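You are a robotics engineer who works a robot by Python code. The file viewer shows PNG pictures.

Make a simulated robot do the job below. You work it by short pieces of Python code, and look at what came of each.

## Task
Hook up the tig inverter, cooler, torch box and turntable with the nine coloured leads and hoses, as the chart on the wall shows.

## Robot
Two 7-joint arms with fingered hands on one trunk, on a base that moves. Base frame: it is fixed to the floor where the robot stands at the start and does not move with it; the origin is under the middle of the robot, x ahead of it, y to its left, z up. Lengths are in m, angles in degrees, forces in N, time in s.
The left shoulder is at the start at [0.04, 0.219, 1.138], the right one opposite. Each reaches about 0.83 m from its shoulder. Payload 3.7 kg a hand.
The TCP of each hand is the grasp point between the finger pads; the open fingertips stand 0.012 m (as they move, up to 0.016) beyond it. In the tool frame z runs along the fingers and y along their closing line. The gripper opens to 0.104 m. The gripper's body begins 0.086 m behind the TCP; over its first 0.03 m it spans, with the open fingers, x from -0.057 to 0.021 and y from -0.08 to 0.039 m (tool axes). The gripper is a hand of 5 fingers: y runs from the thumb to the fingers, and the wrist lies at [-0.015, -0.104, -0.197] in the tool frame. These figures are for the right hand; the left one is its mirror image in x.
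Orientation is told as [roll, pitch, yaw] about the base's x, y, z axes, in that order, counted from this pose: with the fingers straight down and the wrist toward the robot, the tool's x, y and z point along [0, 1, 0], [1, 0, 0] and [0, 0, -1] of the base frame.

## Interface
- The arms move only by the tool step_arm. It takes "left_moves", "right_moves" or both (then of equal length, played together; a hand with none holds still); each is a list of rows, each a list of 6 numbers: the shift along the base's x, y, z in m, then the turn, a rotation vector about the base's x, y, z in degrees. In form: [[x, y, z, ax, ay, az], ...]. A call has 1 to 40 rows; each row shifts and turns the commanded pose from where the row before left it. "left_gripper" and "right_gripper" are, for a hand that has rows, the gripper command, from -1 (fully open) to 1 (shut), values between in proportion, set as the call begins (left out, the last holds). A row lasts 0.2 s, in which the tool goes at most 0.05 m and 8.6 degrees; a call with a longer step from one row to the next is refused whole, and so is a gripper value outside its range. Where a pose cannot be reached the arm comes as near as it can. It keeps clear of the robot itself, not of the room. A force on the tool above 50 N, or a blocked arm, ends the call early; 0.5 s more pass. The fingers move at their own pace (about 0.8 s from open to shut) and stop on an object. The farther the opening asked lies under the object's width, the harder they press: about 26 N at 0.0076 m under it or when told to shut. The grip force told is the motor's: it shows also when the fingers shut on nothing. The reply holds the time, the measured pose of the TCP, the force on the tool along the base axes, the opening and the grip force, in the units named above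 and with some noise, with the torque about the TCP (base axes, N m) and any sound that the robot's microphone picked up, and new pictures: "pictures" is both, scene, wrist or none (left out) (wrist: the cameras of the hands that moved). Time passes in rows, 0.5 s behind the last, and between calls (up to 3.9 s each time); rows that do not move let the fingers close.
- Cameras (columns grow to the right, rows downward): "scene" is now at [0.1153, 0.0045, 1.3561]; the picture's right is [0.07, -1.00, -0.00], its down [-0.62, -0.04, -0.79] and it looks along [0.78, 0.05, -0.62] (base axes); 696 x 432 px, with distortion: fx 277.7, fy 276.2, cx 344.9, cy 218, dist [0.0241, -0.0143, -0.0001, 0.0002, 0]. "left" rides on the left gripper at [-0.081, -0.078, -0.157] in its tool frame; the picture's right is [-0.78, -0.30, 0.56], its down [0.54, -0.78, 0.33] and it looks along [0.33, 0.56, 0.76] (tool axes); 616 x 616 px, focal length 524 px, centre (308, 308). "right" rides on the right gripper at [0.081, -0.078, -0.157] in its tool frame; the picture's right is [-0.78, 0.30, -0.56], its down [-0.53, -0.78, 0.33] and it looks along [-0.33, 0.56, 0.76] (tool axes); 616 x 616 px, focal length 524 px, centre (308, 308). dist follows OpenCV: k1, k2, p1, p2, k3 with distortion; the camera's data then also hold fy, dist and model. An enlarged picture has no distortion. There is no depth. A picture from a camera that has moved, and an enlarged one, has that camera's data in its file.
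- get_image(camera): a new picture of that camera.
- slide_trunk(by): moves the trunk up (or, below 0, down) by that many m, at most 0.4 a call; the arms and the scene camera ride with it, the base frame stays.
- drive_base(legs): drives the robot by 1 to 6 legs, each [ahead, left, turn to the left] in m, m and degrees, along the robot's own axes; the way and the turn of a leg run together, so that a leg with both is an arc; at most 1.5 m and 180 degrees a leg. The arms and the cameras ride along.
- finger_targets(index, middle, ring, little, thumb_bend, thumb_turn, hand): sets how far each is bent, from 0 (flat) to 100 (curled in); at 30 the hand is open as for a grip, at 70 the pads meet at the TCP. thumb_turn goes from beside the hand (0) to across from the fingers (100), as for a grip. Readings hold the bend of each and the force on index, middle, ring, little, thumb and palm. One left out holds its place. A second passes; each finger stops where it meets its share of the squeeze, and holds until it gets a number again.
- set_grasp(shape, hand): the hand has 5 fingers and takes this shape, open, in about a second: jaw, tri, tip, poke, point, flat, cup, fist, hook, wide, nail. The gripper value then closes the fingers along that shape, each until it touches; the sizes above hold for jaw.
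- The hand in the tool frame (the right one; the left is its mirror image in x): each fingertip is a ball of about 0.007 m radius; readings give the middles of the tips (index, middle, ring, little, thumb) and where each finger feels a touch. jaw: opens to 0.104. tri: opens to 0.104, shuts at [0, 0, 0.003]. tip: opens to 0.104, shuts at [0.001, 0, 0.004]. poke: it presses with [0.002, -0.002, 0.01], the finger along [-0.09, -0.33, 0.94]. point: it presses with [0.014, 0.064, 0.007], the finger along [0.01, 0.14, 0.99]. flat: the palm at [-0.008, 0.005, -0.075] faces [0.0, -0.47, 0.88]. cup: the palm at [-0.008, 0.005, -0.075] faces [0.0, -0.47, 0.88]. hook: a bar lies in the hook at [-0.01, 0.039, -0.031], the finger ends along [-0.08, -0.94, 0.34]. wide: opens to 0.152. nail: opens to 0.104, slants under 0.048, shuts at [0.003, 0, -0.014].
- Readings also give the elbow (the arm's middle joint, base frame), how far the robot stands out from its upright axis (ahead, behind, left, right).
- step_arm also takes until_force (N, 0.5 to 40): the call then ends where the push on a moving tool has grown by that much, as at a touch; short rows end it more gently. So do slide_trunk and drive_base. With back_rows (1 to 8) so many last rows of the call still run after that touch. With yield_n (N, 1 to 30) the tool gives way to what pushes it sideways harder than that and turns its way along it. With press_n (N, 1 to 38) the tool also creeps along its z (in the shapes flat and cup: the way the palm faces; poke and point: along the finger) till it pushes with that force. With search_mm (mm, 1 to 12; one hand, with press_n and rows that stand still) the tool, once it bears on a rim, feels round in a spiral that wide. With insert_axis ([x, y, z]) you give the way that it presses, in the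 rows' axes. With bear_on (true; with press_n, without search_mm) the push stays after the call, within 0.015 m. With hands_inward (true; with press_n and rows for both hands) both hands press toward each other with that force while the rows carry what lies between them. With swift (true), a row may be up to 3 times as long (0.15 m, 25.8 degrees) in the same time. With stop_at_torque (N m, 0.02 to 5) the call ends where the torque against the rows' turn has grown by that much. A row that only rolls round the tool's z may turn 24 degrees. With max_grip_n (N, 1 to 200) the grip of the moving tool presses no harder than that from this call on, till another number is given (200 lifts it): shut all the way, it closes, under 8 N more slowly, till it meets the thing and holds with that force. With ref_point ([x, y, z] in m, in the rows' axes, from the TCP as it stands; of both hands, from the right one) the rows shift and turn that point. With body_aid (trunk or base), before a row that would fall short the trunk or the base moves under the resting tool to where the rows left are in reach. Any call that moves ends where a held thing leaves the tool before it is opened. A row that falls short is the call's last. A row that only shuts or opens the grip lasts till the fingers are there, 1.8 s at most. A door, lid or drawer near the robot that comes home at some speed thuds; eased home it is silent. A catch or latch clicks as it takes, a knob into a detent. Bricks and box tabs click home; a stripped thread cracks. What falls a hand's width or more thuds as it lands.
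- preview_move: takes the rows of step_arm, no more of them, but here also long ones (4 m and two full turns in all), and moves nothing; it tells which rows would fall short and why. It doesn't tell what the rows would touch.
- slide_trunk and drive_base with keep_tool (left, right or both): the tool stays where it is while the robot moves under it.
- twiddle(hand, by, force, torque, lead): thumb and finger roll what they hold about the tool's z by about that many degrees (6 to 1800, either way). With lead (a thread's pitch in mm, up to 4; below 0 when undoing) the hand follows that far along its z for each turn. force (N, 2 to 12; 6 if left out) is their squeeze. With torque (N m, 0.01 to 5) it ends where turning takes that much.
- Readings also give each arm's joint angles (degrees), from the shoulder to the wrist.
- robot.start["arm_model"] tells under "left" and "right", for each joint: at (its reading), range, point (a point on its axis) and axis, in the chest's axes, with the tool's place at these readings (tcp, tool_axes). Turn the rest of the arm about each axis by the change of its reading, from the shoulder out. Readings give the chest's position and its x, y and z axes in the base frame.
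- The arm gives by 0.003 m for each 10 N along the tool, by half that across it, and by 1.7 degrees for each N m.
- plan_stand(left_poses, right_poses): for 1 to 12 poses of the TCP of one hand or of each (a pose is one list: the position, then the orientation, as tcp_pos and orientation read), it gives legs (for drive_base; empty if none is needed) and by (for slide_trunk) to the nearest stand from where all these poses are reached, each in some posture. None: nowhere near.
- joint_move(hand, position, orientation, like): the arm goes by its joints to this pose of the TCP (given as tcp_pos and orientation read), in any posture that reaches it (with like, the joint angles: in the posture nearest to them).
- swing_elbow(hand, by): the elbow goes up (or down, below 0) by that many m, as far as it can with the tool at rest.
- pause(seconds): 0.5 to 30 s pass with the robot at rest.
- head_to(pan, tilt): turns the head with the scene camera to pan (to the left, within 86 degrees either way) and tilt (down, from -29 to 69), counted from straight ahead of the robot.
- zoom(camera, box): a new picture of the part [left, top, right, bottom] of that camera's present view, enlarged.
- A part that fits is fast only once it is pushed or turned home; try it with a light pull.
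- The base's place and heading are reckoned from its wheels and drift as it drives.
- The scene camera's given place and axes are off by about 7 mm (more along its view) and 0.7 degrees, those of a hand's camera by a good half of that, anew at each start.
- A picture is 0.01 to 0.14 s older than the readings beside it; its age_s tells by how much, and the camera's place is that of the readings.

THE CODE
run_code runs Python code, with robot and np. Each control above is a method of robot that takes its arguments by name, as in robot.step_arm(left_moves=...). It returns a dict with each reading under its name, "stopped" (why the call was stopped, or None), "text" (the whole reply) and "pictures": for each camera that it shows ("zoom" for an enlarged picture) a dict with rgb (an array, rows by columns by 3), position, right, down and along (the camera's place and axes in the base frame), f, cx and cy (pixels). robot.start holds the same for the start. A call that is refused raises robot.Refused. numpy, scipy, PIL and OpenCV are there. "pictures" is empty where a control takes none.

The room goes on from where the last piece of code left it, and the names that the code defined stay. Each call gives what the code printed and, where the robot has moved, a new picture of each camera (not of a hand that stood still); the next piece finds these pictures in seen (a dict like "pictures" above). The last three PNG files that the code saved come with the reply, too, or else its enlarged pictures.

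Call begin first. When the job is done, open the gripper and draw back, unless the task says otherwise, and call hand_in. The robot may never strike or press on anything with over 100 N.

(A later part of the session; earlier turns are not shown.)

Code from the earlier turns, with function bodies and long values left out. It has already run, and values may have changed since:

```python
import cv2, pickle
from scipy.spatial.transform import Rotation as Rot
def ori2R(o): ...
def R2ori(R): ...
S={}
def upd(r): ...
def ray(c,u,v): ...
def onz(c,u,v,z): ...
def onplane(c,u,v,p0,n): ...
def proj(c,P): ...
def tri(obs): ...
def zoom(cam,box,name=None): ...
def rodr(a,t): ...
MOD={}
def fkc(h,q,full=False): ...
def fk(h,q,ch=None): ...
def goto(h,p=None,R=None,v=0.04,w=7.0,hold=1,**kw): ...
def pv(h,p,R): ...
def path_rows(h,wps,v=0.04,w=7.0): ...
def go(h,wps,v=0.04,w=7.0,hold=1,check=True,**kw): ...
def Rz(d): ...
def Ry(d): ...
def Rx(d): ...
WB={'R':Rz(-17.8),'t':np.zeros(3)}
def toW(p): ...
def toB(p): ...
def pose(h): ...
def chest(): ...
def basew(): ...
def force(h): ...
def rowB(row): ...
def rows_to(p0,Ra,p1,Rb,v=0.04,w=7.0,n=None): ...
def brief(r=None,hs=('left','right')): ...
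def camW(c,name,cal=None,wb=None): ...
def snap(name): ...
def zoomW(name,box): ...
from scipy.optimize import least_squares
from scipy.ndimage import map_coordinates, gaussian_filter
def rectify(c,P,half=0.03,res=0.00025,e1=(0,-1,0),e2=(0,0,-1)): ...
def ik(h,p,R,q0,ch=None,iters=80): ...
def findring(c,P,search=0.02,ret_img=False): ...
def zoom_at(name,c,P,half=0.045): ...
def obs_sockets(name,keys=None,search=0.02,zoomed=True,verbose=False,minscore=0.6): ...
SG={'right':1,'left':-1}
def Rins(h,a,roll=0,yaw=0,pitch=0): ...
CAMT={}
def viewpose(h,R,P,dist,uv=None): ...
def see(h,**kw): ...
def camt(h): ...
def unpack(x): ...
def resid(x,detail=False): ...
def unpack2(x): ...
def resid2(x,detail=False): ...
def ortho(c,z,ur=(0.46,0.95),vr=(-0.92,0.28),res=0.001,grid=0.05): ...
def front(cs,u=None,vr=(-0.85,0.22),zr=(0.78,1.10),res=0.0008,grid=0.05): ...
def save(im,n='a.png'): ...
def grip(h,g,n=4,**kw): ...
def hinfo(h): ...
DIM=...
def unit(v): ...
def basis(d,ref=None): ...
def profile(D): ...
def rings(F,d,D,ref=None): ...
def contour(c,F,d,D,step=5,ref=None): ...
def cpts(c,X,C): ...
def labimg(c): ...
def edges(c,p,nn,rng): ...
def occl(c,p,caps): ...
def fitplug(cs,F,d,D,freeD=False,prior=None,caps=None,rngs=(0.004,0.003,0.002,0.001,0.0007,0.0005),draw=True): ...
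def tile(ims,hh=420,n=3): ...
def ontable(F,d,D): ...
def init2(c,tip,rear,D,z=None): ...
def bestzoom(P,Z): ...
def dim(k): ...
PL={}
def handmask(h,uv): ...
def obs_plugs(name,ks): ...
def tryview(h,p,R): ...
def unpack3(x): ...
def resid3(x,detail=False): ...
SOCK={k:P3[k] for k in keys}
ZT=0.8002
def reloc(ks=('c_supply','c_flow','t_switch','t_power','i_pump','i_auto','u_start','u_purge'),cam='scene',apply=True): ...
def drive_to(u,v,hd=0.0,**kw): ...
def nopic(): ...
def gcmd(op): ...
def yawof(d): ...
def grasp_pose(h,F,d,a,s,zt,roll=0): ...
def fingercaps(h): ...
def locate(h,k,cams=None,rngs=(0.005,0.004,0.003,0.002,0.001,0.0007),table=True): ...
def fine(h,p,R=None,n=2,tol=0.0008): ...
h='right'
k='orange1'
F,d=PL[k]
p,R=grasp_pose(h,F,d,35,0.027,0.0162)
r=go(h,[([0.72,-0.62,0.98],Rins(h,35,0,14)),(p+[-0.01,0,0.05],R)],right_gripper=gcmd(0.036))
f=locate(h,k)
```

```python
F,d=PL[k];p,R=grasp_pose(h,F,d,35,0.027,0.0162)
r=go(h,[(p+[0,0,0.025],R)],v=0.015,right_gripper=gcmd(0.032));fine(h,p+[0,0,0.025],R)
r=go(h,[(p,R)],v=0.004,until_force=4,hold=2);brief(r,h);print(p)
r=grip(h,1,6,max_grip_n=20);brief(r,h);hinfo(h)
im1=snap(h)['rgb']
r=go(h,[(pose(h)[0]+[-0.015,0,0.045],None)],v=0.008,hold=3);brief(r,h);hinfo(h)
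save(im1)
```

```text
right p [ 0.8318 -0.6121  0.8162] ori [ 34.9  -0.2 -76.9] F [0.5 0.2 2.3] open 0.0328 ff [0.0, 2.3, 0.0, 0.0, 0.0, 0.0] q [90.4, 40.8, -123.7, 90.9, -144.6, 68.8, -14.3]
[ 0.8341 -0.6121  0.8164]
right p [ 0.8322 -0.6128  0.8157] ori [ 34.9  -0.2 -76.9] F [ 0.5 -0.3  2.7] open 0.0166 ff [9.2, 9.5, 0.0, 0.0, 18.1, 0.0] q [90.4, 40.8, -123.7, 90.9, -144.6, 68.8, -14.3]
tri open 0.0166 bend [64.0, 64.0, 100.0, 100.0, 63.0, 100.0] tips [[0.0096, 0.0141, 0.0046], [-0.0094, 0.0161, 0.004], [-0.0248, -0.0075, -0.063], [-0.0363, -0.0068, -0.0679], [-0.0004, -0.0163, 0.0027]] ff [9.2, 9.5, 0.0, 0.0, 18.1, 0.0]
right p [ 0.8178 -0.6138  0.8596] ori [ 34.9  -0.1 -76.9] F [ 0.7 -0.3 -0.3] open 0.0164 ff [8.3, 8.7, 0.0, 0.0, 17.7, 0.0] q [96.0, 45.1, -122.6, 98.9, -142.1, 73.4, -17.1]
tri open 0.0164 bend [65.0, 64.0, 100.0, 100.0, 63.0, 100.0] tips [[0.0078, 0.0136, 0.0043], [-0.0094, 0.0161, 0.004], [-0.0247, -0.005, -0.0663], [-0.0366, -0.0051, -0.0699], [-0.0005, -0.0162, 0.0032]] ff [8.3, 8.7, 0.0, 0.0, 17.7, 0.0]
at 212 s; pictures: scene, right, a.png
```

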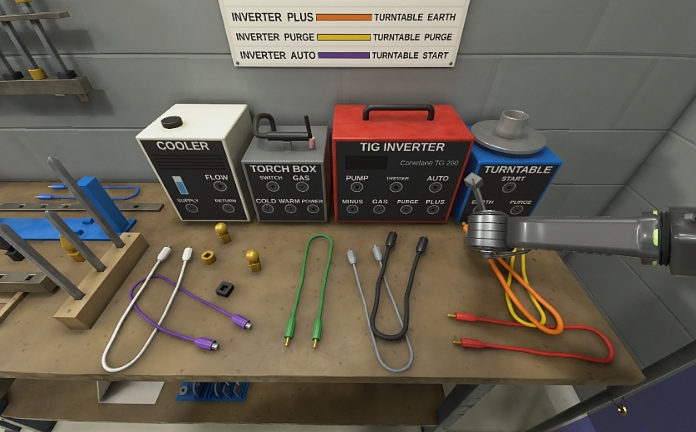

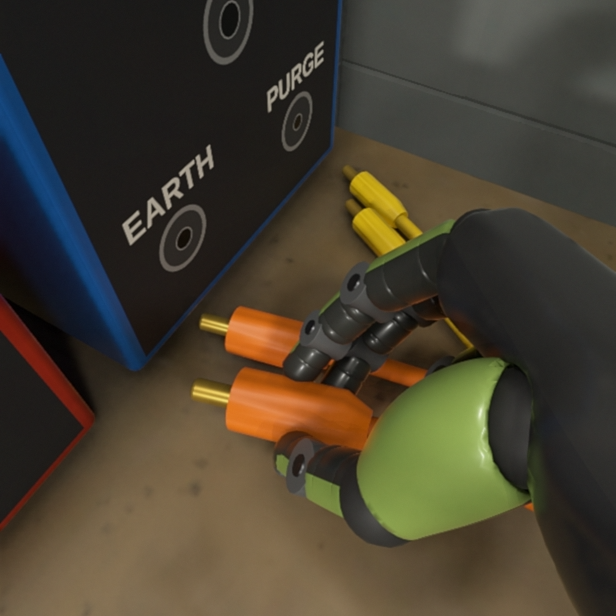

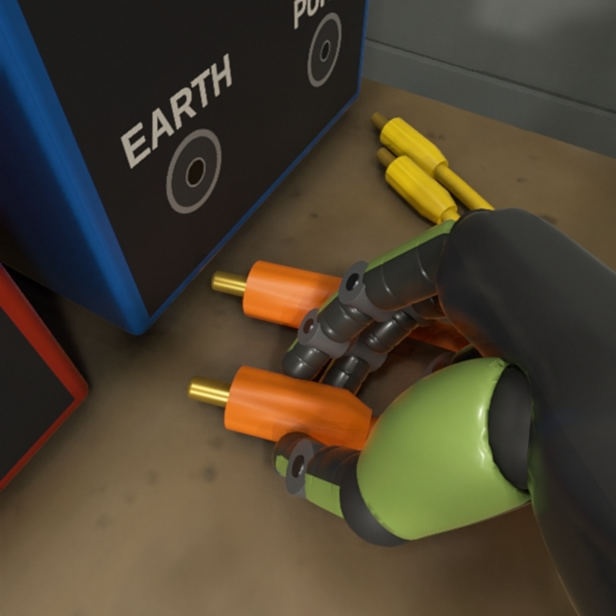

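```python
INH={}
def camA(c): return np.array([c['right'],c['down'],c['along']]).T
def shiftcam(c,x,piv):
    R=Rot.from_rotvec(x[3:]).as_matrix();d=dict(c);A=R@camA(c)
    d.update(position=R@(c['position']-piv)+piv+x[:3],right=A[:,0],down=A[:,1],along=A[:,2]);return d
def ringfix(h,c,verbose=True,skip=()):
    o=[]
    for kk in SOCK:
        if kk in PLUGGED or kk in skip or (SOCK[kk]-c['position'])@c['along']<0.05:continue
        uv=proj(c,SOCK[kk])
        if not((uv>20).all() and (uv<596).all()):continue
        f=findring(c,SOCK[kk],0.008)
        if f['score']>0.6 and f['nin']>48 and f['rms']<0.0003 and abs(f['rad']-0.01415)<0.0006:o.append((kk,f['uv'],f['Q']-SOCK[kk]))
    piv=c['position']
    if not o:
        print('  no rings');return np.zeros(6),piv
    def g(x):
        c2=shiftcam(c,x,piv);e=[]
        for kk,uv,_ in o:
            oo,d=ray(c2,*uv);e.append(np.cross(SOCK[kk]-oo,d)/0.0001)
        return np.r_[np.concatenate(e),x[:3]/0.001,x[3:]/0.002]
    s=least_squares(g,np.zeros(6),x_scale=0.001,loss='soft_l1',f_scale=2)
    if verbose:print('  rings',[(a,(b[1:]*1000).round(1).tolist()) for a,_,b in o],'fix',(s.x[:3]*1000).round(1),np.degrees(s.x[3:]).round(2))
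    return s.x,piv
PLUGGED={}
def measure(h,k,rings_=True,rngs=(0.002,0.0015,0.001,0.0007,0.0005),other=None,prior=None):
    upd(robot.pause(seconds=0.6));c=snap(h);A=camA(c)
    Fc,dc=INH[h];F=c['position']+A@Fc;d=A@dc
    z=zoom_at(h,c,F-0.012*d,0.04);cs=[z];caps=fingercaps(h)
    x,piv=ringfix(h,c) if rings_ else (np.zeros(6),c['position'])
    cs=[shiftcam(z,x,piv)];c=shiftcam(c,x,piv);A=camA(c);F=c['position']+A@Fc;d=A@dc
    if other:
        c2=snap(other);z2=zoom_at(other,c2,F-0.005*d,0.04)
        if other!='scene' and rings_: x2,p2=ringfix(other,c2);z2=shiftcam(z2,x2,p2)
        cs.append(z2)
    F0,d0=F.copy(),d.copy()
    f=fitplug(cs,F,d,dim(k),caps=caps,rngs=rngs,prior=prior)
    INH[h]=(A.T@(f['F']-c['position']),A.T@f['d']);f['tip']=f['F']+f['d']*dim(k)[5];f['c']=c;f['cs']=cs
    p,R=pose(h);ft=R.T@(f['F']-x[:3]-p);dt=R.T@f['d']
    print('  plug tip',f['tip'],'yaw %.1f pitch %.1f'%(yawof(f['d']),np.degrees(np.arcsin(f['d'][2]))),'| tool F',(ft*1000).round(1),'d',dt.round(3),'| chg',((f['F']-F0)*1000).round(1),round(np.degrees(np.arccos(min(1,d0@f['d']))),1),f['st'])
    return f
def set_inh(h,F,d):
    p,R=pose(h);c=snap(h);A=camA(c);INH[h]=(A.T@(F-c['position']),A.T@d)
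def plug_now(h,k):
    c=snap(h);A=camA(c);F=c['position']+A@INH[h][0];d=A@INH[h][1];return dict(F=F,d=d,tip=F+d*dim(k)[5])
def minrot(a,b):
    v=np.cross(a,b);s=np.linalg.norm(v)
    return Rot.from_rotvec(v/max(s,1e-12)*np.arctan2(s,a@b)).as_matrix()
EU=np.array([1.,0,0])
def target_for(h,f,tip,dd=EU,Rnom=None):
    p,R=pose(h)
    Q=minrot(f['d'],dd) if Rnom is None else minrot(Rnom@R.T@f['d'],dd)@Rnom@R.T
    return np.array(tip)+Q@(p-f['tip']),Q@R
F,d=PL[k];set_inh(h,F+np.array([-0.0145,-0.001,0.044]),d)
f=measure(h,k,rngs=(0.004,0.003,0.002,0.001,0.0007,0.0005));im1=f['ims'][0]
p,R=target_for(h,f,SOCK['i_plus']-0.02*EU,Rnom=Rins(h,35))
r=go(h,[(p,R)],v=0.015,w=3);brief(r,h)
f=measure(h,k);save(np.hstack([im1,f['ims'][0]]))
```

```text
no rings
  plug tip [ 0.8643 -0.6015  0.8495] yaw 15.8 pitch -1.8 | tool F [19.4 -0.5 25. ] d [ 0.801 -0.047  0.597] | chg [ 1.1  0.5 -5.2] 3.4 [(122, 125)]
right p [ 0.8419 -0.5312  0.8691] ori [ 36.6  -0.1 -92.7] F [ 0.  -0.2 -0.4] open 0.0164 ff [8.1, 9.1, 0.0, 0.0, 17.7, 0.1] q [91.3, 24.8, -116.0, 83.8, -131.0, 89.5, -5.9]
  rings [('u_purge', [-0.3, -0.6])] fix [ 0.1 -0.1  0.2] [-0.02 -0.01  0.  ]
  plug tip [ 0.8921 -0.5328  0.86  ] yaw 1.3 pitch 0.4 | tool F [20.   0.5 26.7] d [ 0.805 -0.071  0.589] | chg [ 0.1  0.4 -0.1] 1.4 [(119, 127)]
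at 215 s; pictures: scene, right, a.png
```

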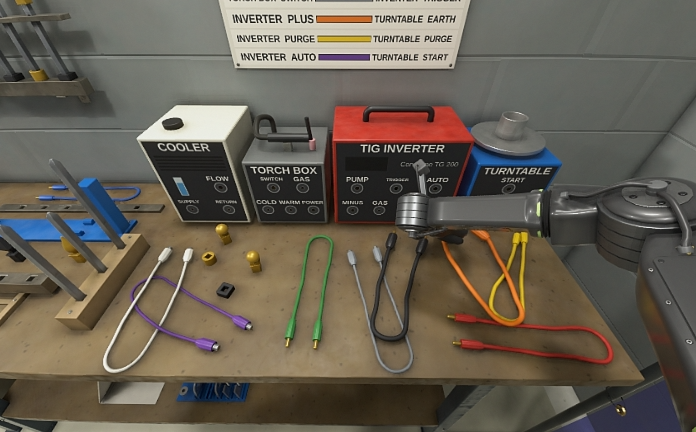

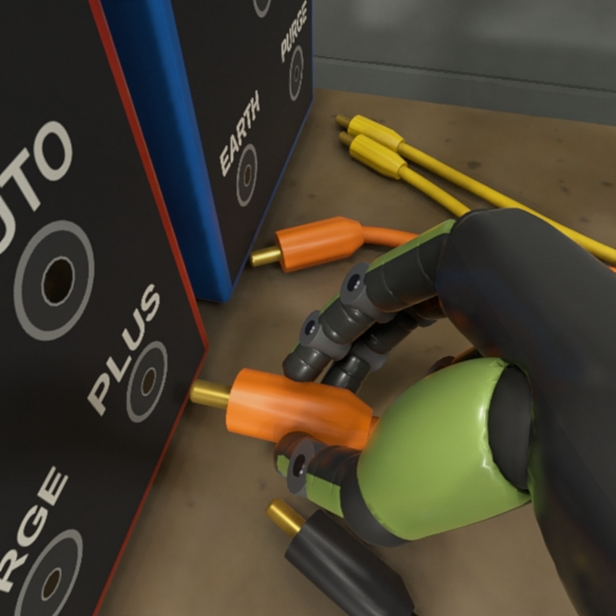

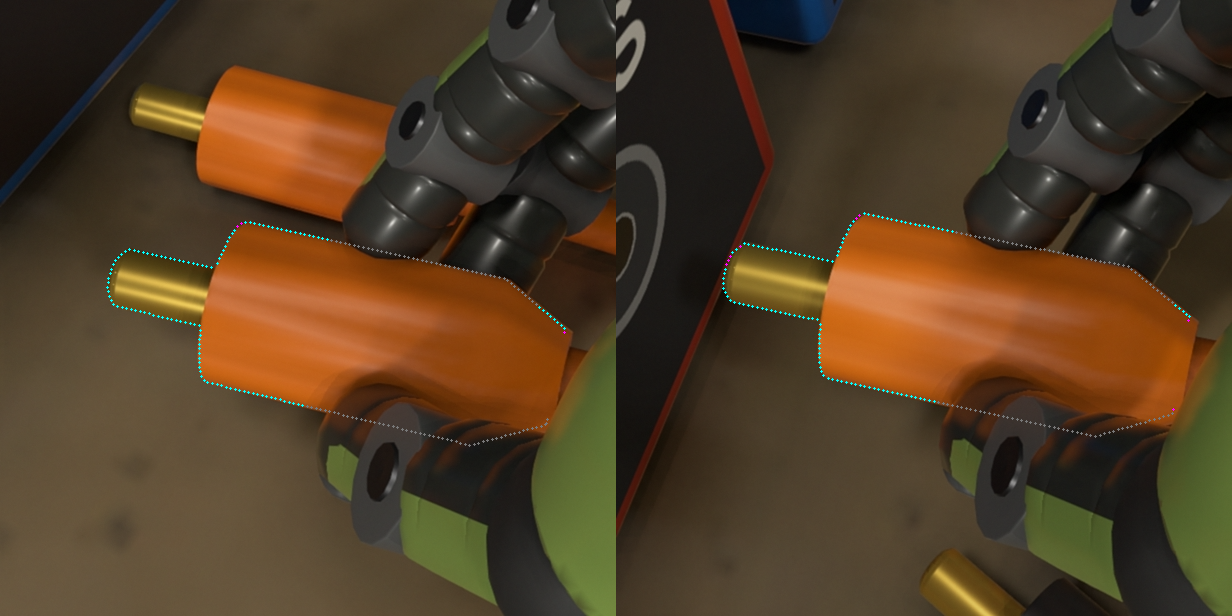

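```python
def lookR(h,dirv,roll,uv):
    t,A=CAMT[h];dc=A@unit([(uv[0]-308)/524,(uv[1]-308)/524,1]);dirv=unit(dirv)
    Rb=ori2R([0,0,0]);Q=minrot(Rb@dc,dirv)@Rb
    return Rot.from_rotvec(dirv*np.radians(roll)).as_matrix()@Q
def margin(h,q): m=MOD[h]['rng'];return min((q-m[:,0]).min(),(m[:,1]-q).min())
P_=SOCK['i_plus']-0.03*EU
for dirv in ([0.35,-0.9,-0.3],):
  for roll in range(-120,121,30):
    uv=(400,130);R=lookR('left',dirv,roll,uv);p=viewpose('left',R,P_,0.42,uv);q,e=ik('left',p,R,S['left_joint angles'])
    print(roll,p,R2ori(R).round(0),q.round(0),round(e,3),'wrist',fk('left',q)[2][5],'elbow',fk('left',q)[2][3])
```

```text
-120 [ 0.7084 -0.3469  0.9607] [-142.   56.  -41.] [ 49.  38. -71. 101. 122. -15.  94.] 0.0 wrist [ 0.6336 -0.1361  0.9558] elbow [0.4629 0.1014 0.9787]
-90 [ 0.7026 -0.3332  0.9127] [-108.   39.  -24.] [ 47.  37. -69.  90. 136. -26.  47.] 0.0 wrist [ 0.6614 -0.1134  0.9202] elbow [0.4595 0.0943 0.9675]
-60 [ 0.7209 -0.3122  0.871 ] [-85.  18. -22.] [ 51.  34. -71.  77. 141. -36.  12.] 0.0 wrist [ 0.7046 -0.0917  0.9057] elbow [0.4775 0.0805 0.9755]
-30 [ 0.7585 -0.2895  0.8466] [-64.  -2. -28.] [ 56.  29. -72.  63. 139. -44. -17.] 0.0 wrist [ 0.7518 -0.0768  0.916 ] elbow [0.5024 0.0587 0.9904]
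0 [ 0.8052 -0.2711  0.8462] [-40. -18. -42.] [  90.   16. -146.   53.   45.   49.   97.] 0.0 wrist [ 0.7904 -0.0727  0.9486] elbow [ 0.5701 -0.0052  1.1302]
30 [ 0.8486 -0.2621  0.8698] [-10. -26. -62.] [  95.   14. -146.   51.   42.   46.   75.] 0.0 wrist [ 0.8098 -0.0805  0.9946] elbow [ 0.5721 -0.0134  1.1531]
60 [ 0.877  -0.2648  0.9111] [ 21. -24. -85.] [  98.   18. -135.   58.   29.   35.   54.] 0.0 wrist [ 0.805  -0.0981  1.0418] elbow [0.5657 0.0067 1.1754]
90 [ 0.8828 -0.2786  0.959 ] [  48.  -12. -103.] [  98.   26. -118.   70.    3.   21.   42.] 0.0 wrist [ 0.7772 -0.1208  1.0774] elbow [0.5532 0.0423 1.1741]
120 [ 0.8645 -0.2996  1.0007] [  71.    7. -113.] [  96.   31. -109.   84.  -25.    9.   36.] 0.0 wrist [ 0.7339 -0.1425  1.092 ] elbow [0.5422 0.0673 1.1653]
at 215 s; pictures: none, as the robot has not moved
```

```python
upd(robot.set_grasp(shape='tri',hand='left'))
R=lookR('left',[0.35,-0.9,-0.3],30,(400,130));p=viewpose('left',R,P_,0.50,(400,130))
r=go('left',[([0.68,-0.05,1.08],ori2R([0,-25,-30])),(p+[0,0,0.02],R)],left_gripper=0.6);brief(r,'left')
f1=measure(h,k)
f=measure(h,k,other='left',rngs=(0.005,0.005,0.004,0.003,0.002,0.001,0.0007))
g=fitplug(f['cs'],f['F'],f['d'],dim(k),freeD=True,caps=fingercaps(h),rngs=(0.004,0.003,0.002,0.001,0.0007,0.0005));print(g['F'],g['d'],g['D']*1000,g['st'])
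save(np.hstack(g['ims']))
```

```text
left p [ 0.8191 -0.1932  0.9145] ori [-10.6 -26.6 -61.8] F [ 0.5 -0.6  0.3] open 0.0197 ff [0.1, 0.0, 0.0, 0.0, 0.0, 0.0] q [75.9, 40.2, -83.6, 68.5, 141.0, -45.2, -62.3]
  no rings
  plug tip [ 0.8918 -0.5326  0.8595] yaw 2.4 pitch 0.3 | tool F [19.6  0.2 26.6] d [ 0.802 -0.09   0.59 ] | chg [ 0.3  0.3 -0.6] 1.2 [(120, 128)]
  no rings
  rings [('u_earth', [-0.3, -0.6]), ('u_purge', [-0.1, -0.6]), ('u_start', [-0.1, -0.4])] fix [ 0.5 -0.6  0. ] [-0.02 -0.03 -0.02]
  plug tip [ 0.8909 -0.5315  0.8622] yaw 1.0 pitch -1.7 | tool F [20.8 -1.3 23.4] d [ 0.783 -0.065  0.619] | chg [-0.9  1.5  3.2] 2.5 [(75, 125), (149, 157)]
[ 0.8725 -0.5318  0.8627] [ 0.9994  0.0156 -0.0321] [12.2114 35.5931 13.8475  7.3772  4.406  18.6064] [(94, 125), (127, 155)]
at 222 s; pictures: scene, left, a.png
```

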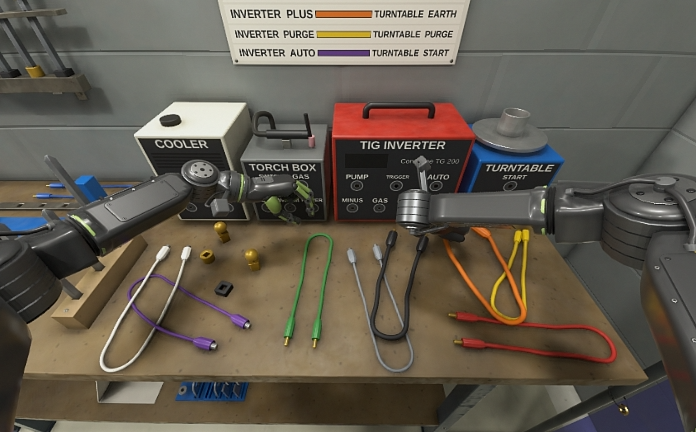

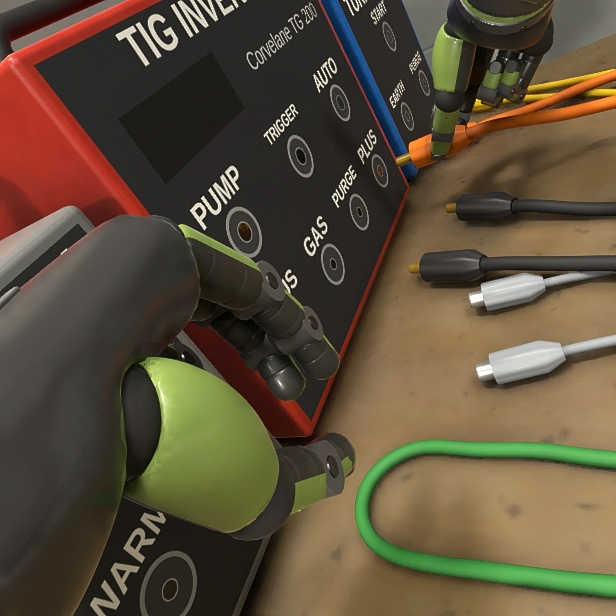

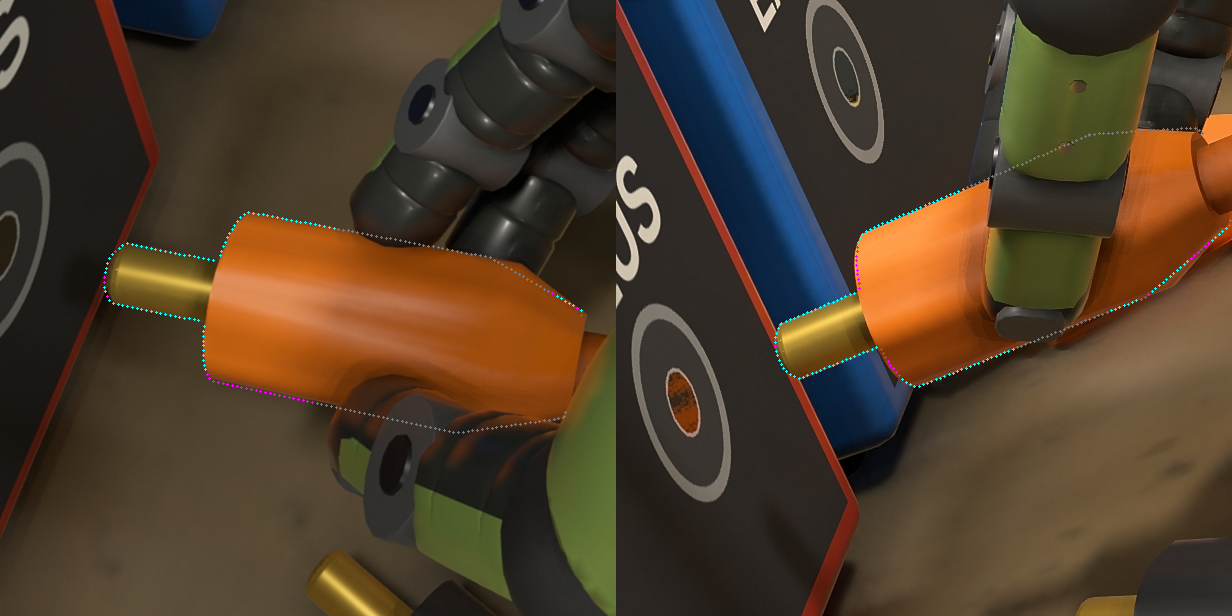

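```python
ims=[]
for hn in('right','left'):
    c=snap(hn)
    for kk in('i_plus','i_auto','i_purge','u_earth'):
        g=findring(c,SOCK[kk],0.008,ret_img=True);ims.append(g['img']);print(hn,kk,((g['Q']-SOCK[kk])*1000).round(1),round(g['score'],2),round(g['rms']*1000,2),g['nin'],round(g['rad']*1000,2))
save(tile(ims,200,4))
def fitplug(cs,F,d,D,freeD=False,prior=None,caps=None,rngs=(0.004,0.003,0.002,0.001,0.0007,0.0005),draw=True):
    F=np.array(F,float);d=unit(d);D=np.array(D,float);ref=np.array([0,0,1.]) if abs(d[2])<0.8 else np.array([1.,0,0]);n=len(cs);dr=np.zeros(n);e0=np.array([1,0,0,0.6,0,0])
    for rg in rngs:
        dat=[]
        for j,c in enumerate(cs):
            Dj=D+e0*dr[j]
            pxm=c['f']/((F-c['position'])@c['along']);C=contour(c,F,d,Dj,max(1.5,0.0006*pxm),ref)
            p=cpts(c,rings(F,d,Dj,ref).reshape(-1,3),C);q,w=edges(c,p,C[:,3:5],max(2,rg*pxm));w=w*occl(c,p,caps)
            dat.append((c,C,q,w,pxm))
        e1,e2=basis(d,ref)
        def un(x): return F+x[:3],unit(d+e1*x[3]*30+e2*x[4]*30),(D+x[5+n:] if freeD else D),dr+x[5:5+n]
        def f(x):
            F2,d2,D2,dr2=un(x)
            o=[((cpts(c,rings(F2,d2,D2+e0*dr2[j],ref).reshape(-1,3),C)-q)*C[:,3:5]).sum(1)*w/pxm for j,(c,C,q,w,pxm) in enumerate(dat)]
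            s=rg*0.25;o=np.concatenate(o)/s;o=np.sign(o)*np.sqrt(np.log1p(o*o))
            return np.r_[o,x/0.004,dr2/0.0002,prior(F2,d2,D2) if prior else []]
        x=least_squares(f,np.zeros((11 if freeD else 5)+n),x_scale=0.001,max_nfev=25).x
        F,d,D,dr=un(x)
    ims=[];st=[]
    for j,(c,C,q,w,pxm) in enumerate(dat):
        p=cpts(c,rings(F,d,D+e0*dr[j],ref).reshape(-1,3),C);e=np.abs(((p-q)*C[:,3:5]).sum(1))/pxm;good=(e<0.00025)&(w>0);st.append((int(good.sum()),int((w>0).sum()),round(float(dr[j])*1000,2)))
        im=c['rgb'].copy()
        for pp,gd,ww in zip(p,good,w): cv2.circle(im,(int(round(pp[0])),int(round(pp[1]))),1,(0,255,255) if gd else ((255,0,255) if ww>0 else (120,120,120)),-1)
        ims.append(im)
    return dict(F=F,d=d,D=D,ims=ims,st=st)
for cs_,fr in((f['cs'],False),(f['cs'][:1],False),(f['cs'],True)):
    g=fitplug(cs_,f['F'],f['d'],dim(k),freeD=fr,caps=fingercaps(h),rngs=(0.002,0.001,0.0007,0.0005,0.0005));print(g['F'],g['d'],g['D']*1000,g['st'])
```

```text
right i_plus [ 0.  -0.4 -1.6] 0.8 0.04 72 14.96
right i_auto [ 0.  -0.3 -0.9] 0.77 0.02 72 14.98
right i_purge [ 0.  -2.1 -1.4] 0.45 0.86 72 13.5
right u_earth [ 0.  -1.9 -1.6] 0.81 0.04 63 14.94
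left i_plus [ 0.  -0.3 -0.5] 0.87 0.08 61 14.76
left i_auto [ 0.  -0.3 -0.5] 0.85 0.07 66 14.81
left i_purge [ 0.  -0.3 -0.6] 0.85 0.07 64 14.82
left u_earth [ 0.  -0.2 -0.6] 0.83 0.21 63 14.75
[ 0.873  -0.5319  0.8627] [ 0.9993  0.0268 -0.0271] [12.2 40.  10.   7.   4.4 18. ] [(119, 146, -0.27), (170, 181, 0.06)]
[ 0.8734 -0.5325  0.8613] [0.9988 0.0458 0.0163] [12.2 40.  10.   7.   4.4 18. ] [(137, 149, -0.14)]
[ 0.8727 -0.532   0.8627] [ 0.9993  0.0203 -0.0307] [12.0833 40.0216 10.1317  6.5994  4.4213 18.4465] [(144, 150, -0.18), (164, 182, 0.18)]
at 222 s; pictures: a.png
```

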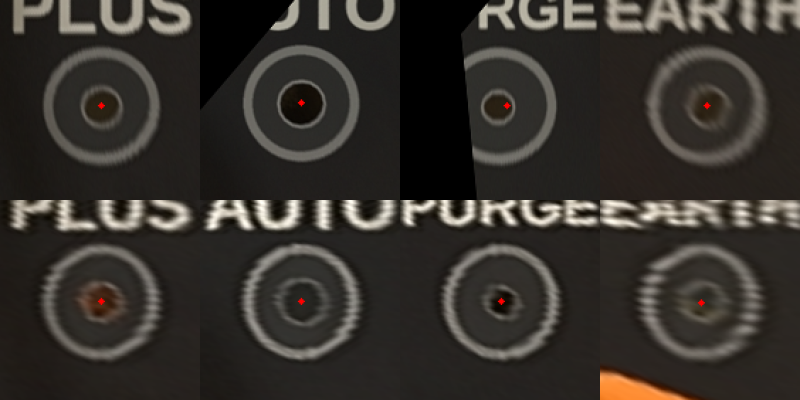

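```python
RR=0.0149
DIM['power']=np.array([0.0121,0.040,0.010,0.0067,0.00442,0.0183])
def findring(c,P,search=0.02,ret_img=False):
    res=0.0004;half=search+0.021
    im=rectify(c,P,half,res);g=cv2.cvtColor(im,cv2.COLOR_RGB2GRAY).astype(np.float32)
    n=int(0.0186/res);yy,xx=np.mgrid[-n:n+1,-n:n+1]*res;rr=np.hypot(xx,yy)
    T=np.exp(-((rr-RR)/0.0014)**2).astype(np.float32);M=((rr<0.0184)&(rr>0.0095)).astype(np.float32)
    cc=cv2.matchTemplate(g,T,cv2.TM_CCOEFF_NORMED,mask=M);cc[~np.isfinite(cc)]=0;cc[cc>1.01]=0
    iy,ix=np.unravel_index(cc.argmax(),cc.shape);sc=cc.max();cx,cy=ix+n,iy+n
    gs=gaussian_filter(g,0.8)
    th=np.linspace(0,2*np.pi,72,endpoint=False);rs=np.arange(0.0115,0.0184,0.0001)/res
    for it in range(2):
        pr=map_coordinates(gs,[cy+np.sin(th)[:,None]*rs,cx+np.cos(th)[:,None]*rs],order=1)
        w=np.clip(pr-(pr.max(1,keepdims=True)+np.median(pr,1,keepdims=True))/2,0,None)+1e-9
        rad=(w*rs).sum(1)/w.sum(1)
        A=np.c_[np.ones(72),np.cos(th),np.sin(th),np.cos(2*th),np.sin(2*th)];ok=np.abs(rad*res-RR)<0.0013
        if ok.sum()<20: ok[:]=True
        for j in range(3):
            x=np.linalg.lstsq(np.r_[A[ok],np.diag([0,0,0,2.,2.])],np.r_[rad[ok],np.zeros(5)],rcond=None)[0];e=rad-A@x;ok=np.abs(e)<max(2.5*np.median(np.abs(e))*1.48,0.25)
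        cx+=x[1];cy+=x[2]
    m=(g.shape[0]-1)/2
    Q=np.array(P)+np.array([0,-(cx-m)*res,-(cy-m)*res])
    out=dict(Q=Q,uv=proj(c,Q),score=float(sc),rms=float(np.std(e[ok])*res),nin=int(ok.sum()),rad=x[0]*res)
    if ret_img:
        im=im.copy();cv2.circle(im,(int(round(cx)),int(round(cy))),2,(255,0,0),-1);out['img']=im
    return out
def ringfix(h,c,verbose=True,skip=()):
    o=[]
    for kk in SOCK:
        if kk in PLUGGED or kk in skip or (SOCK[kk]-c['position'])@c['along']<0.05:continue
        uv=proj(c,SOCK[kk])
        if not((uv>15).all() and (uv<601).all()):continue
        f=findring(c,SOCK[kk],0.006)
        if f['score']>0.55 and f['nin']>48 and f['rms']<0.00025 and abs(f['rad']-RR)<0.0005:o.append((kk,f['uv'],f['Q']-SOCK[kk]))
    piv=c['position']
    if not o:
        print('  no rings',h);return np.zeros(6),piv
    def g(x):
        c2=shiftcam(c,x,piv);e=[]
        for kk,uv,_ in o:
            oo,d=ray(c2,*uv);e.append(np.cross(SOCK[kk]-oo,d)/0.0001)
        return np.r_[np.concatenate(e),x[:3]/0.001,x[3:]/0.002]
    s=least_squares(g,np.zeros(6),x_scale=0.001,loss='soft_l1',f_scale=2)
    if verbose:print('  rings',h,[a for a,_,b in o],'fix',(s.x[:3]*1000).round(1),np.degrees(s.x[3:]).round(2))
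    return s.x,piv
sock='i_plus'
f=measure(h,k,other='left')
p,R=target_for(h,f,SOCK[sock]-0.006*EU);r=go(h,[(p,R)],v=0.005,w=1.5,hold=2,check=False)
f=measure(h,k,other='left');print('err mm',((f['tip']-SOCK[sock])*1000).round(1))
save(np.hstack(f['ims']))
```

```text
rings right ['i_plus', 'i_auto', 'u_earth', 'u_purge'] fix [ 0.9 -0.5 -0.2] [0.04 0.   0.01]
  rings left ['i_gas', 'i_purge', 'i_plus', 'i_pump', 'i_trigger', 'i_auto', 'u_earth', 'u_start'] fix [ 0.4 -0.1  0.3] [-0.   -0.01 -0.03]
  plug tip [ 0.8917 -0.5319  0.8618] yaw 1.3 pitch -1.7 | tool F [20.4 -1.2 23.2] d [ 0.782 -0.07   0.619] | chg [-0.4 -0.2 -0.1] 0.3 [(140, 150, -0.16), (150, 179, 0.17)]
  rings right ['i_plus', 'i_auto', 'u_earth', 'u_purge'] fix [ 1.2 -0.7  1.3] [0.12 0.03 0.03]
  rings left ['i_gas', 'i_purge', 'i_plus', 'i_pump', 'i_trigger', 'i_auto', 'u_earth', 'u_start'] fix [ 0.4 -0.1  0.3] [-0.01 -0.01 -0.03]
  plug tip [ 0.9047 -0.5331  0.8613] yaw -1.4 pitch -0.1 | tool F [19.7 -0.5 24.7] d [ 0.786 -0.04   0.617] | chg [ 0.2 -0.6  0.5] 1.6 [(121, 150, -0.13), (161, 187, 0.08)]
err mm [-6.1 -0.6  1. ]
at 224 s; pictures: scene, right, a.png
```

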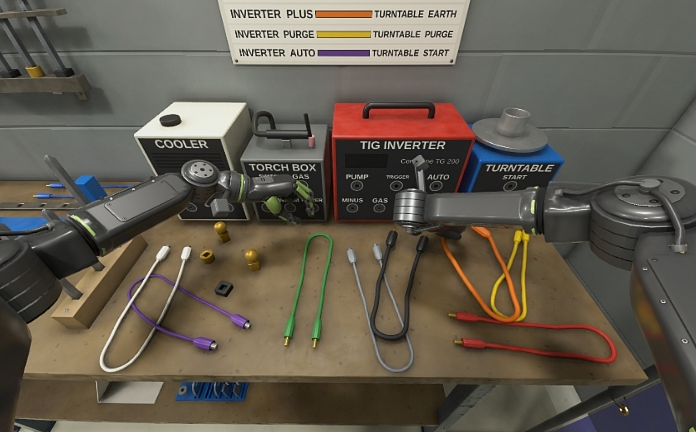

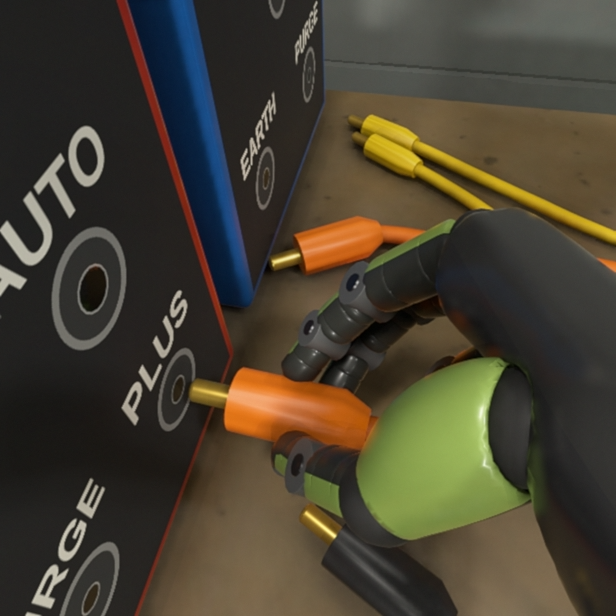

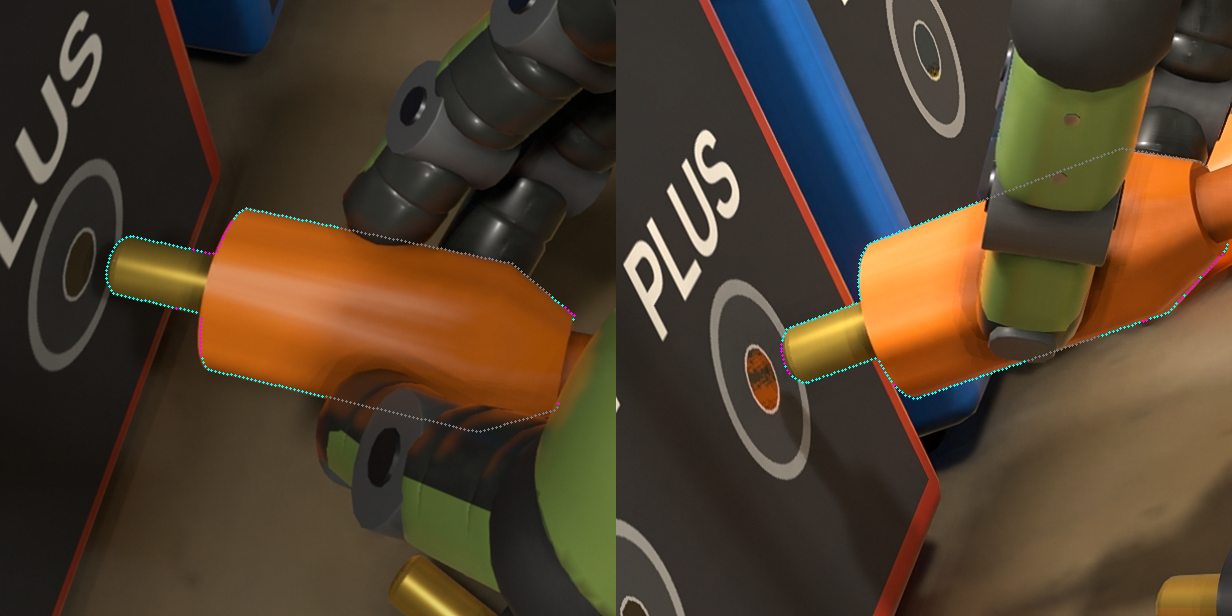

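```python
def rel(h,dp,n=1,hold=0,rv=(0,0,0),**kw):
    r=upd(robot.step_arm(**{h+'_moves':[rowB(np.r_[np.array(dp)/n,np.array(rv)/n])]*n+[[0]*6]*hold},**kw));return r
def extra(r):
    known=('left_','right_','clock','trunk travel','robot x','stands out','chest','head pan')
    return [l for l in r['text'].split('\n') if not l.startswith(known)]
e=f['tip']-SOCK[sock]
rel(h,[0,-e[1],-e[2]],1,2);p0=pose(h)[0]
for i in range(3):
    r=rel(h,[0.008,0,0],4,2,until_force=8);print((pose(h)[0]-p0)*1000,force(h).round(1),S[h+'_finger forces'],r['stopped'],extra(r))
    if r['stopped']:break
f=measure(h,k,other='left');print('err mm',((f['tip']-SOCK[sock])*1000).round(1))
save(np.hstack(f['ims']))
```

```text
[ 8.4481 -0.8715  0.    ] [-1.  -1.2 -0.9] [8.7, 9.5, 0.0, 0.0, 18.1, 0.0] None ["right joints allow a turn about the tool's z of: [210.0, -60.0]"]
[14.1798 -2.3268  0.8   ] [-6.1 -0.9 -0.5] [8.7, 10.8, 0.0, 0.0, 19.1, 0.0] None ["right joints allow a turn about the tool's z of: [210.0, -60.0]"]
[19.8424 -2.7073 -0.1   ] [-10.   -0.5   0.9] [9.1, 11.3, 0.0, 0.0, 19.7, 0.0] None ["right joints allow a turn about the tool's z of: [210.0, -60.0]"]
  rings right ['i_auto', 'u_earth', 'u_purge'] fix [ 1.2 -0.8  0.3] [ 0.04 -0.03  0.06]
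  rings left ['t_warm', 'i_gas', 'i_purge', 'i_pump', 'i_trigger', 'i_auto', 'u_start'] fix [ 1.1 -0.7 -0.5] [ 0.1   0.05 -0.03]
  plug tip [ 0.9239 -0.5326  0.86  ] yaw -0.3 pitch 0.4 | tool F [19.9 -2.  22.9] d [ 0.792 -0.064  0.607] | chg [-1.   0.6 -0.3] 1.5 [(110, 131, 0.06), (104, 140, -0.02)]
err mm [13.1 -0.1 -0.3]
at 230 s; pictures: scene, right, a.png
```

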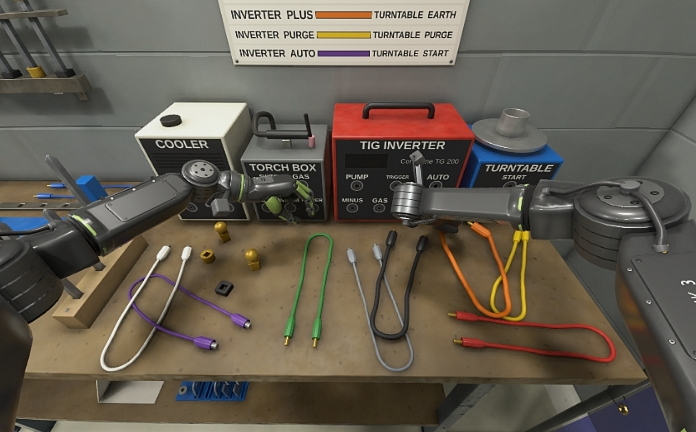

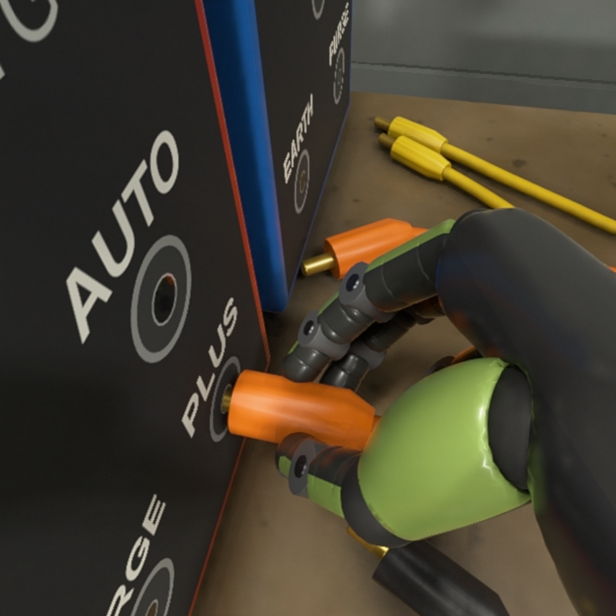

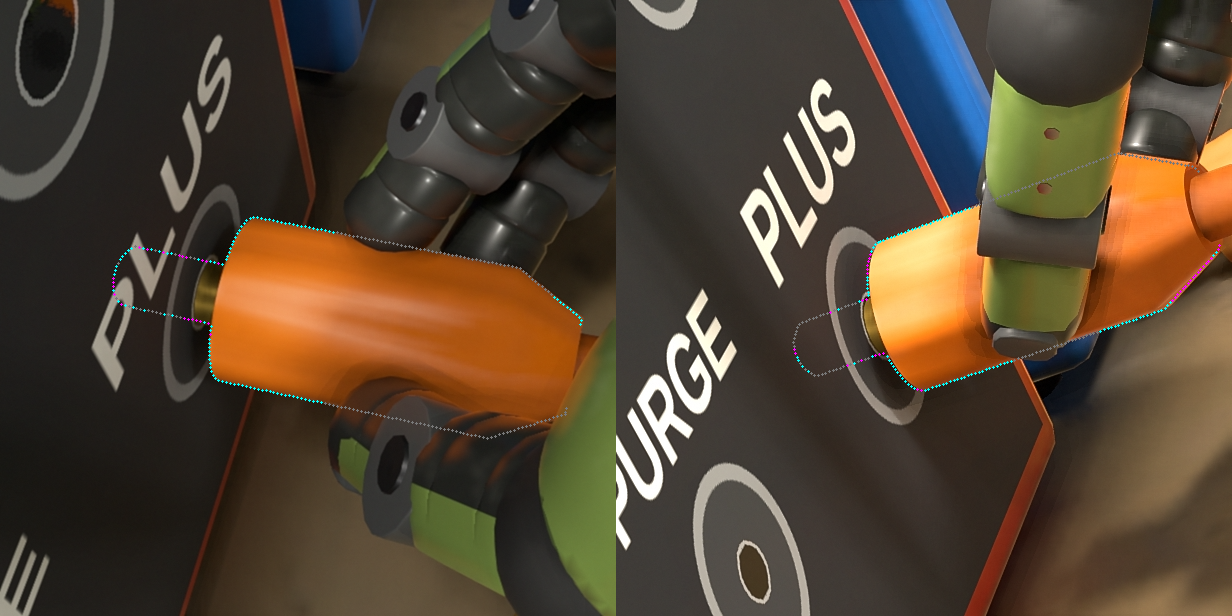

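```python
def extra(r):
    known=('left_','right_','clock','trunk travel','robot x','stands out','chest','head pan','right joints','left joints')
    return [l for l in r['text'].split('\n') if not l.startswith(known)]
grip(h,1,3,max_grip_n=30);print(S[h+'_finger forces'])
for i in range(6):
    r=rel(h,[0.002,0,0],1,3);print(((pose(h)[0]-p0)*1000).round(1),force(h).round(1),S[h+'_finger forces'],r['stopped'],extra(r))
    if force(h)[0]<-19:break
f=measure(h,k,other='left');print('face mm',((f['F']-SOCK[sock])*1000).round(1))
save(np.hstack([c['rgb'] for c in f['cs']]))
```

```text
[10.5, 13.0, 0.0, 0.0, 24.3, 0.1]
[20.7 -0.9  1.1] [-11.2  -0.3   1.5] [10.9, 13.4, 0.0, 0.0, 25.0, 0.0] None []
[23.5 -2.3  0.1] [-13.7   0.1   0.6] [11.1, 13.8, 0.0, 0.0, 25.3, 0.0] None []
[26.3 -0.9  1.5] [-12.8  -0.9   1.8] [13.1, 13.5, 0.0, 0.0, 25.2, 0.0] None ['heard: snap']
[28.2 -0.9  1.1] [-12.5  -1.5   2.4] [13.3, 13.9, 0.0, 0.0, 25.6, 0.0] None []
[28.3 -1.2  1.3] [-16.4  -1.5   1.9] [14.6, 14.3, 0.0, 0.1, 26.3, 0.1] None []
[28.5 -1.1  1.7] [-18.    0.3   3.4] [13.9, 12.9, 0.1, 0.0, 26.5, 0.0] None []
  rings right ['i_auto', 'u_earth'] fix [ 1.4 -0.9  1.2] [-0.03 -0.04  0.01]
  rings left ['i_gas', 'i_purge', 'i_pump', 'i_trigger', 'i_auto', 'u_start'] fix [ 0.9  0.2 -0.3] [0.07 0.09 0.06]
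  plug tip [ 0.9315 -0.5317  0.8602] yaw 2.4 pitch 1.1 | tool F [17.3 -0.7 24.2] d [ 0.797 -0.115  0.593] | chg [-1.   0.2 -1.4] 3.1 [(78, 123, 0.06), (108, 142, 0.09)]
face mm [ 2.4 -0.  -0.5]
at 236 s; pictures: scene, right, a.png
```

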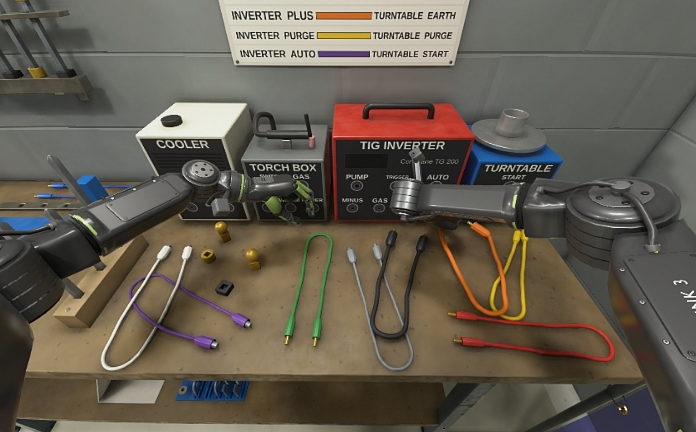

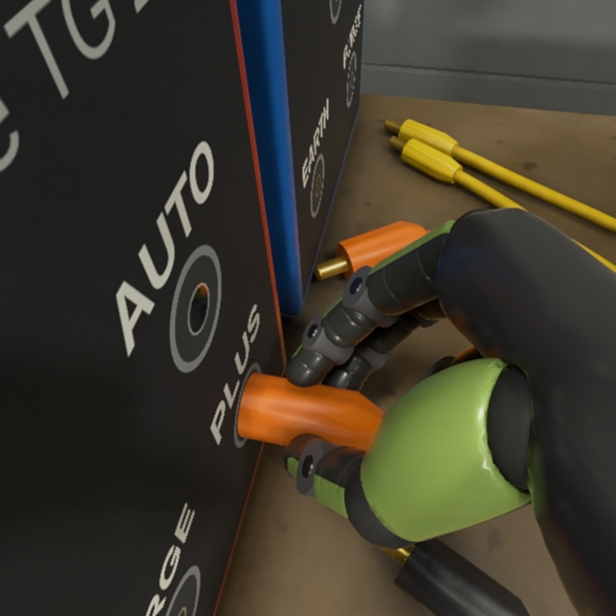

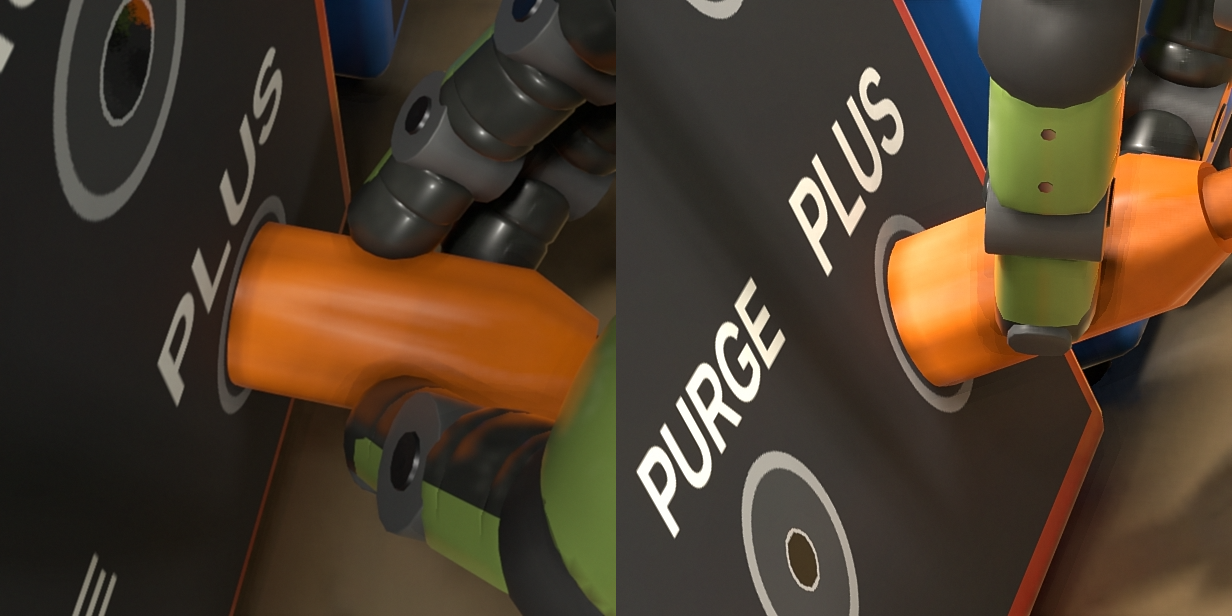

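```python
for i in range(8):
    r=rel(h,[-0.0015,0,0],1,3);print(((pose(h)[0]-p0)*1000).round(1),force(h).round(1),extra(r))
    if force(h)[0]>3:break
rel(h,[0.0008,0,0],1,2)
r=grip(h,gcmd(0.036),4);print(force(h),extra(r))
p,R=pose(h)
r=go(h,[(p+[-0.015,0,0.03],None),(p+[-0.07,-0.05,0.06],None)],v=0.015,hold=3);brief(r,h);print(extra(r))
PLUGGED[sock]=k
c=snap('left');save(zoom_at('left',c,SOCK[sock]-0.02*EU,0.05)['rgb'])
```

```text
[28.4 -1.1  1.7] [-16.6  -0.2   3.4] []
[28.2 -1.1  1.7] [-15.   -0.4   3.2] []
[28.2 -2.7  2.1] [-10.8  -0.8   1.9] []
[27.9 -2.7  2. ] [-7.4 -1.6  2.2] []
[27.7 -2.7  2. ] [-5.2 -1.5  0.8] []
[27.4 -2.   1.5] [-2.  -1.6  1.8] []
[27.  -1.9  1.2] [ 2.5 -2.5  1.7] []
[26.8 -2.6  0. ] [ 4.4 -1.7  2.2] []
[ 0.4701  0.7931 -0.7   ] []
right p [ 0.8113 -0.5832  0.9267] ori [ 38.5   0.  -93.9] F [-0.5 -0.5 -0.1] open 0.0357 ff [0.0, 0.1, 0.1, 0.0, 0.0, 0.1] q [99.8, 37.0, -115.3, 99.3, -130.8, 94.7, -6.4]
[]
at 250 s; pictures: scene, right, a.png
```

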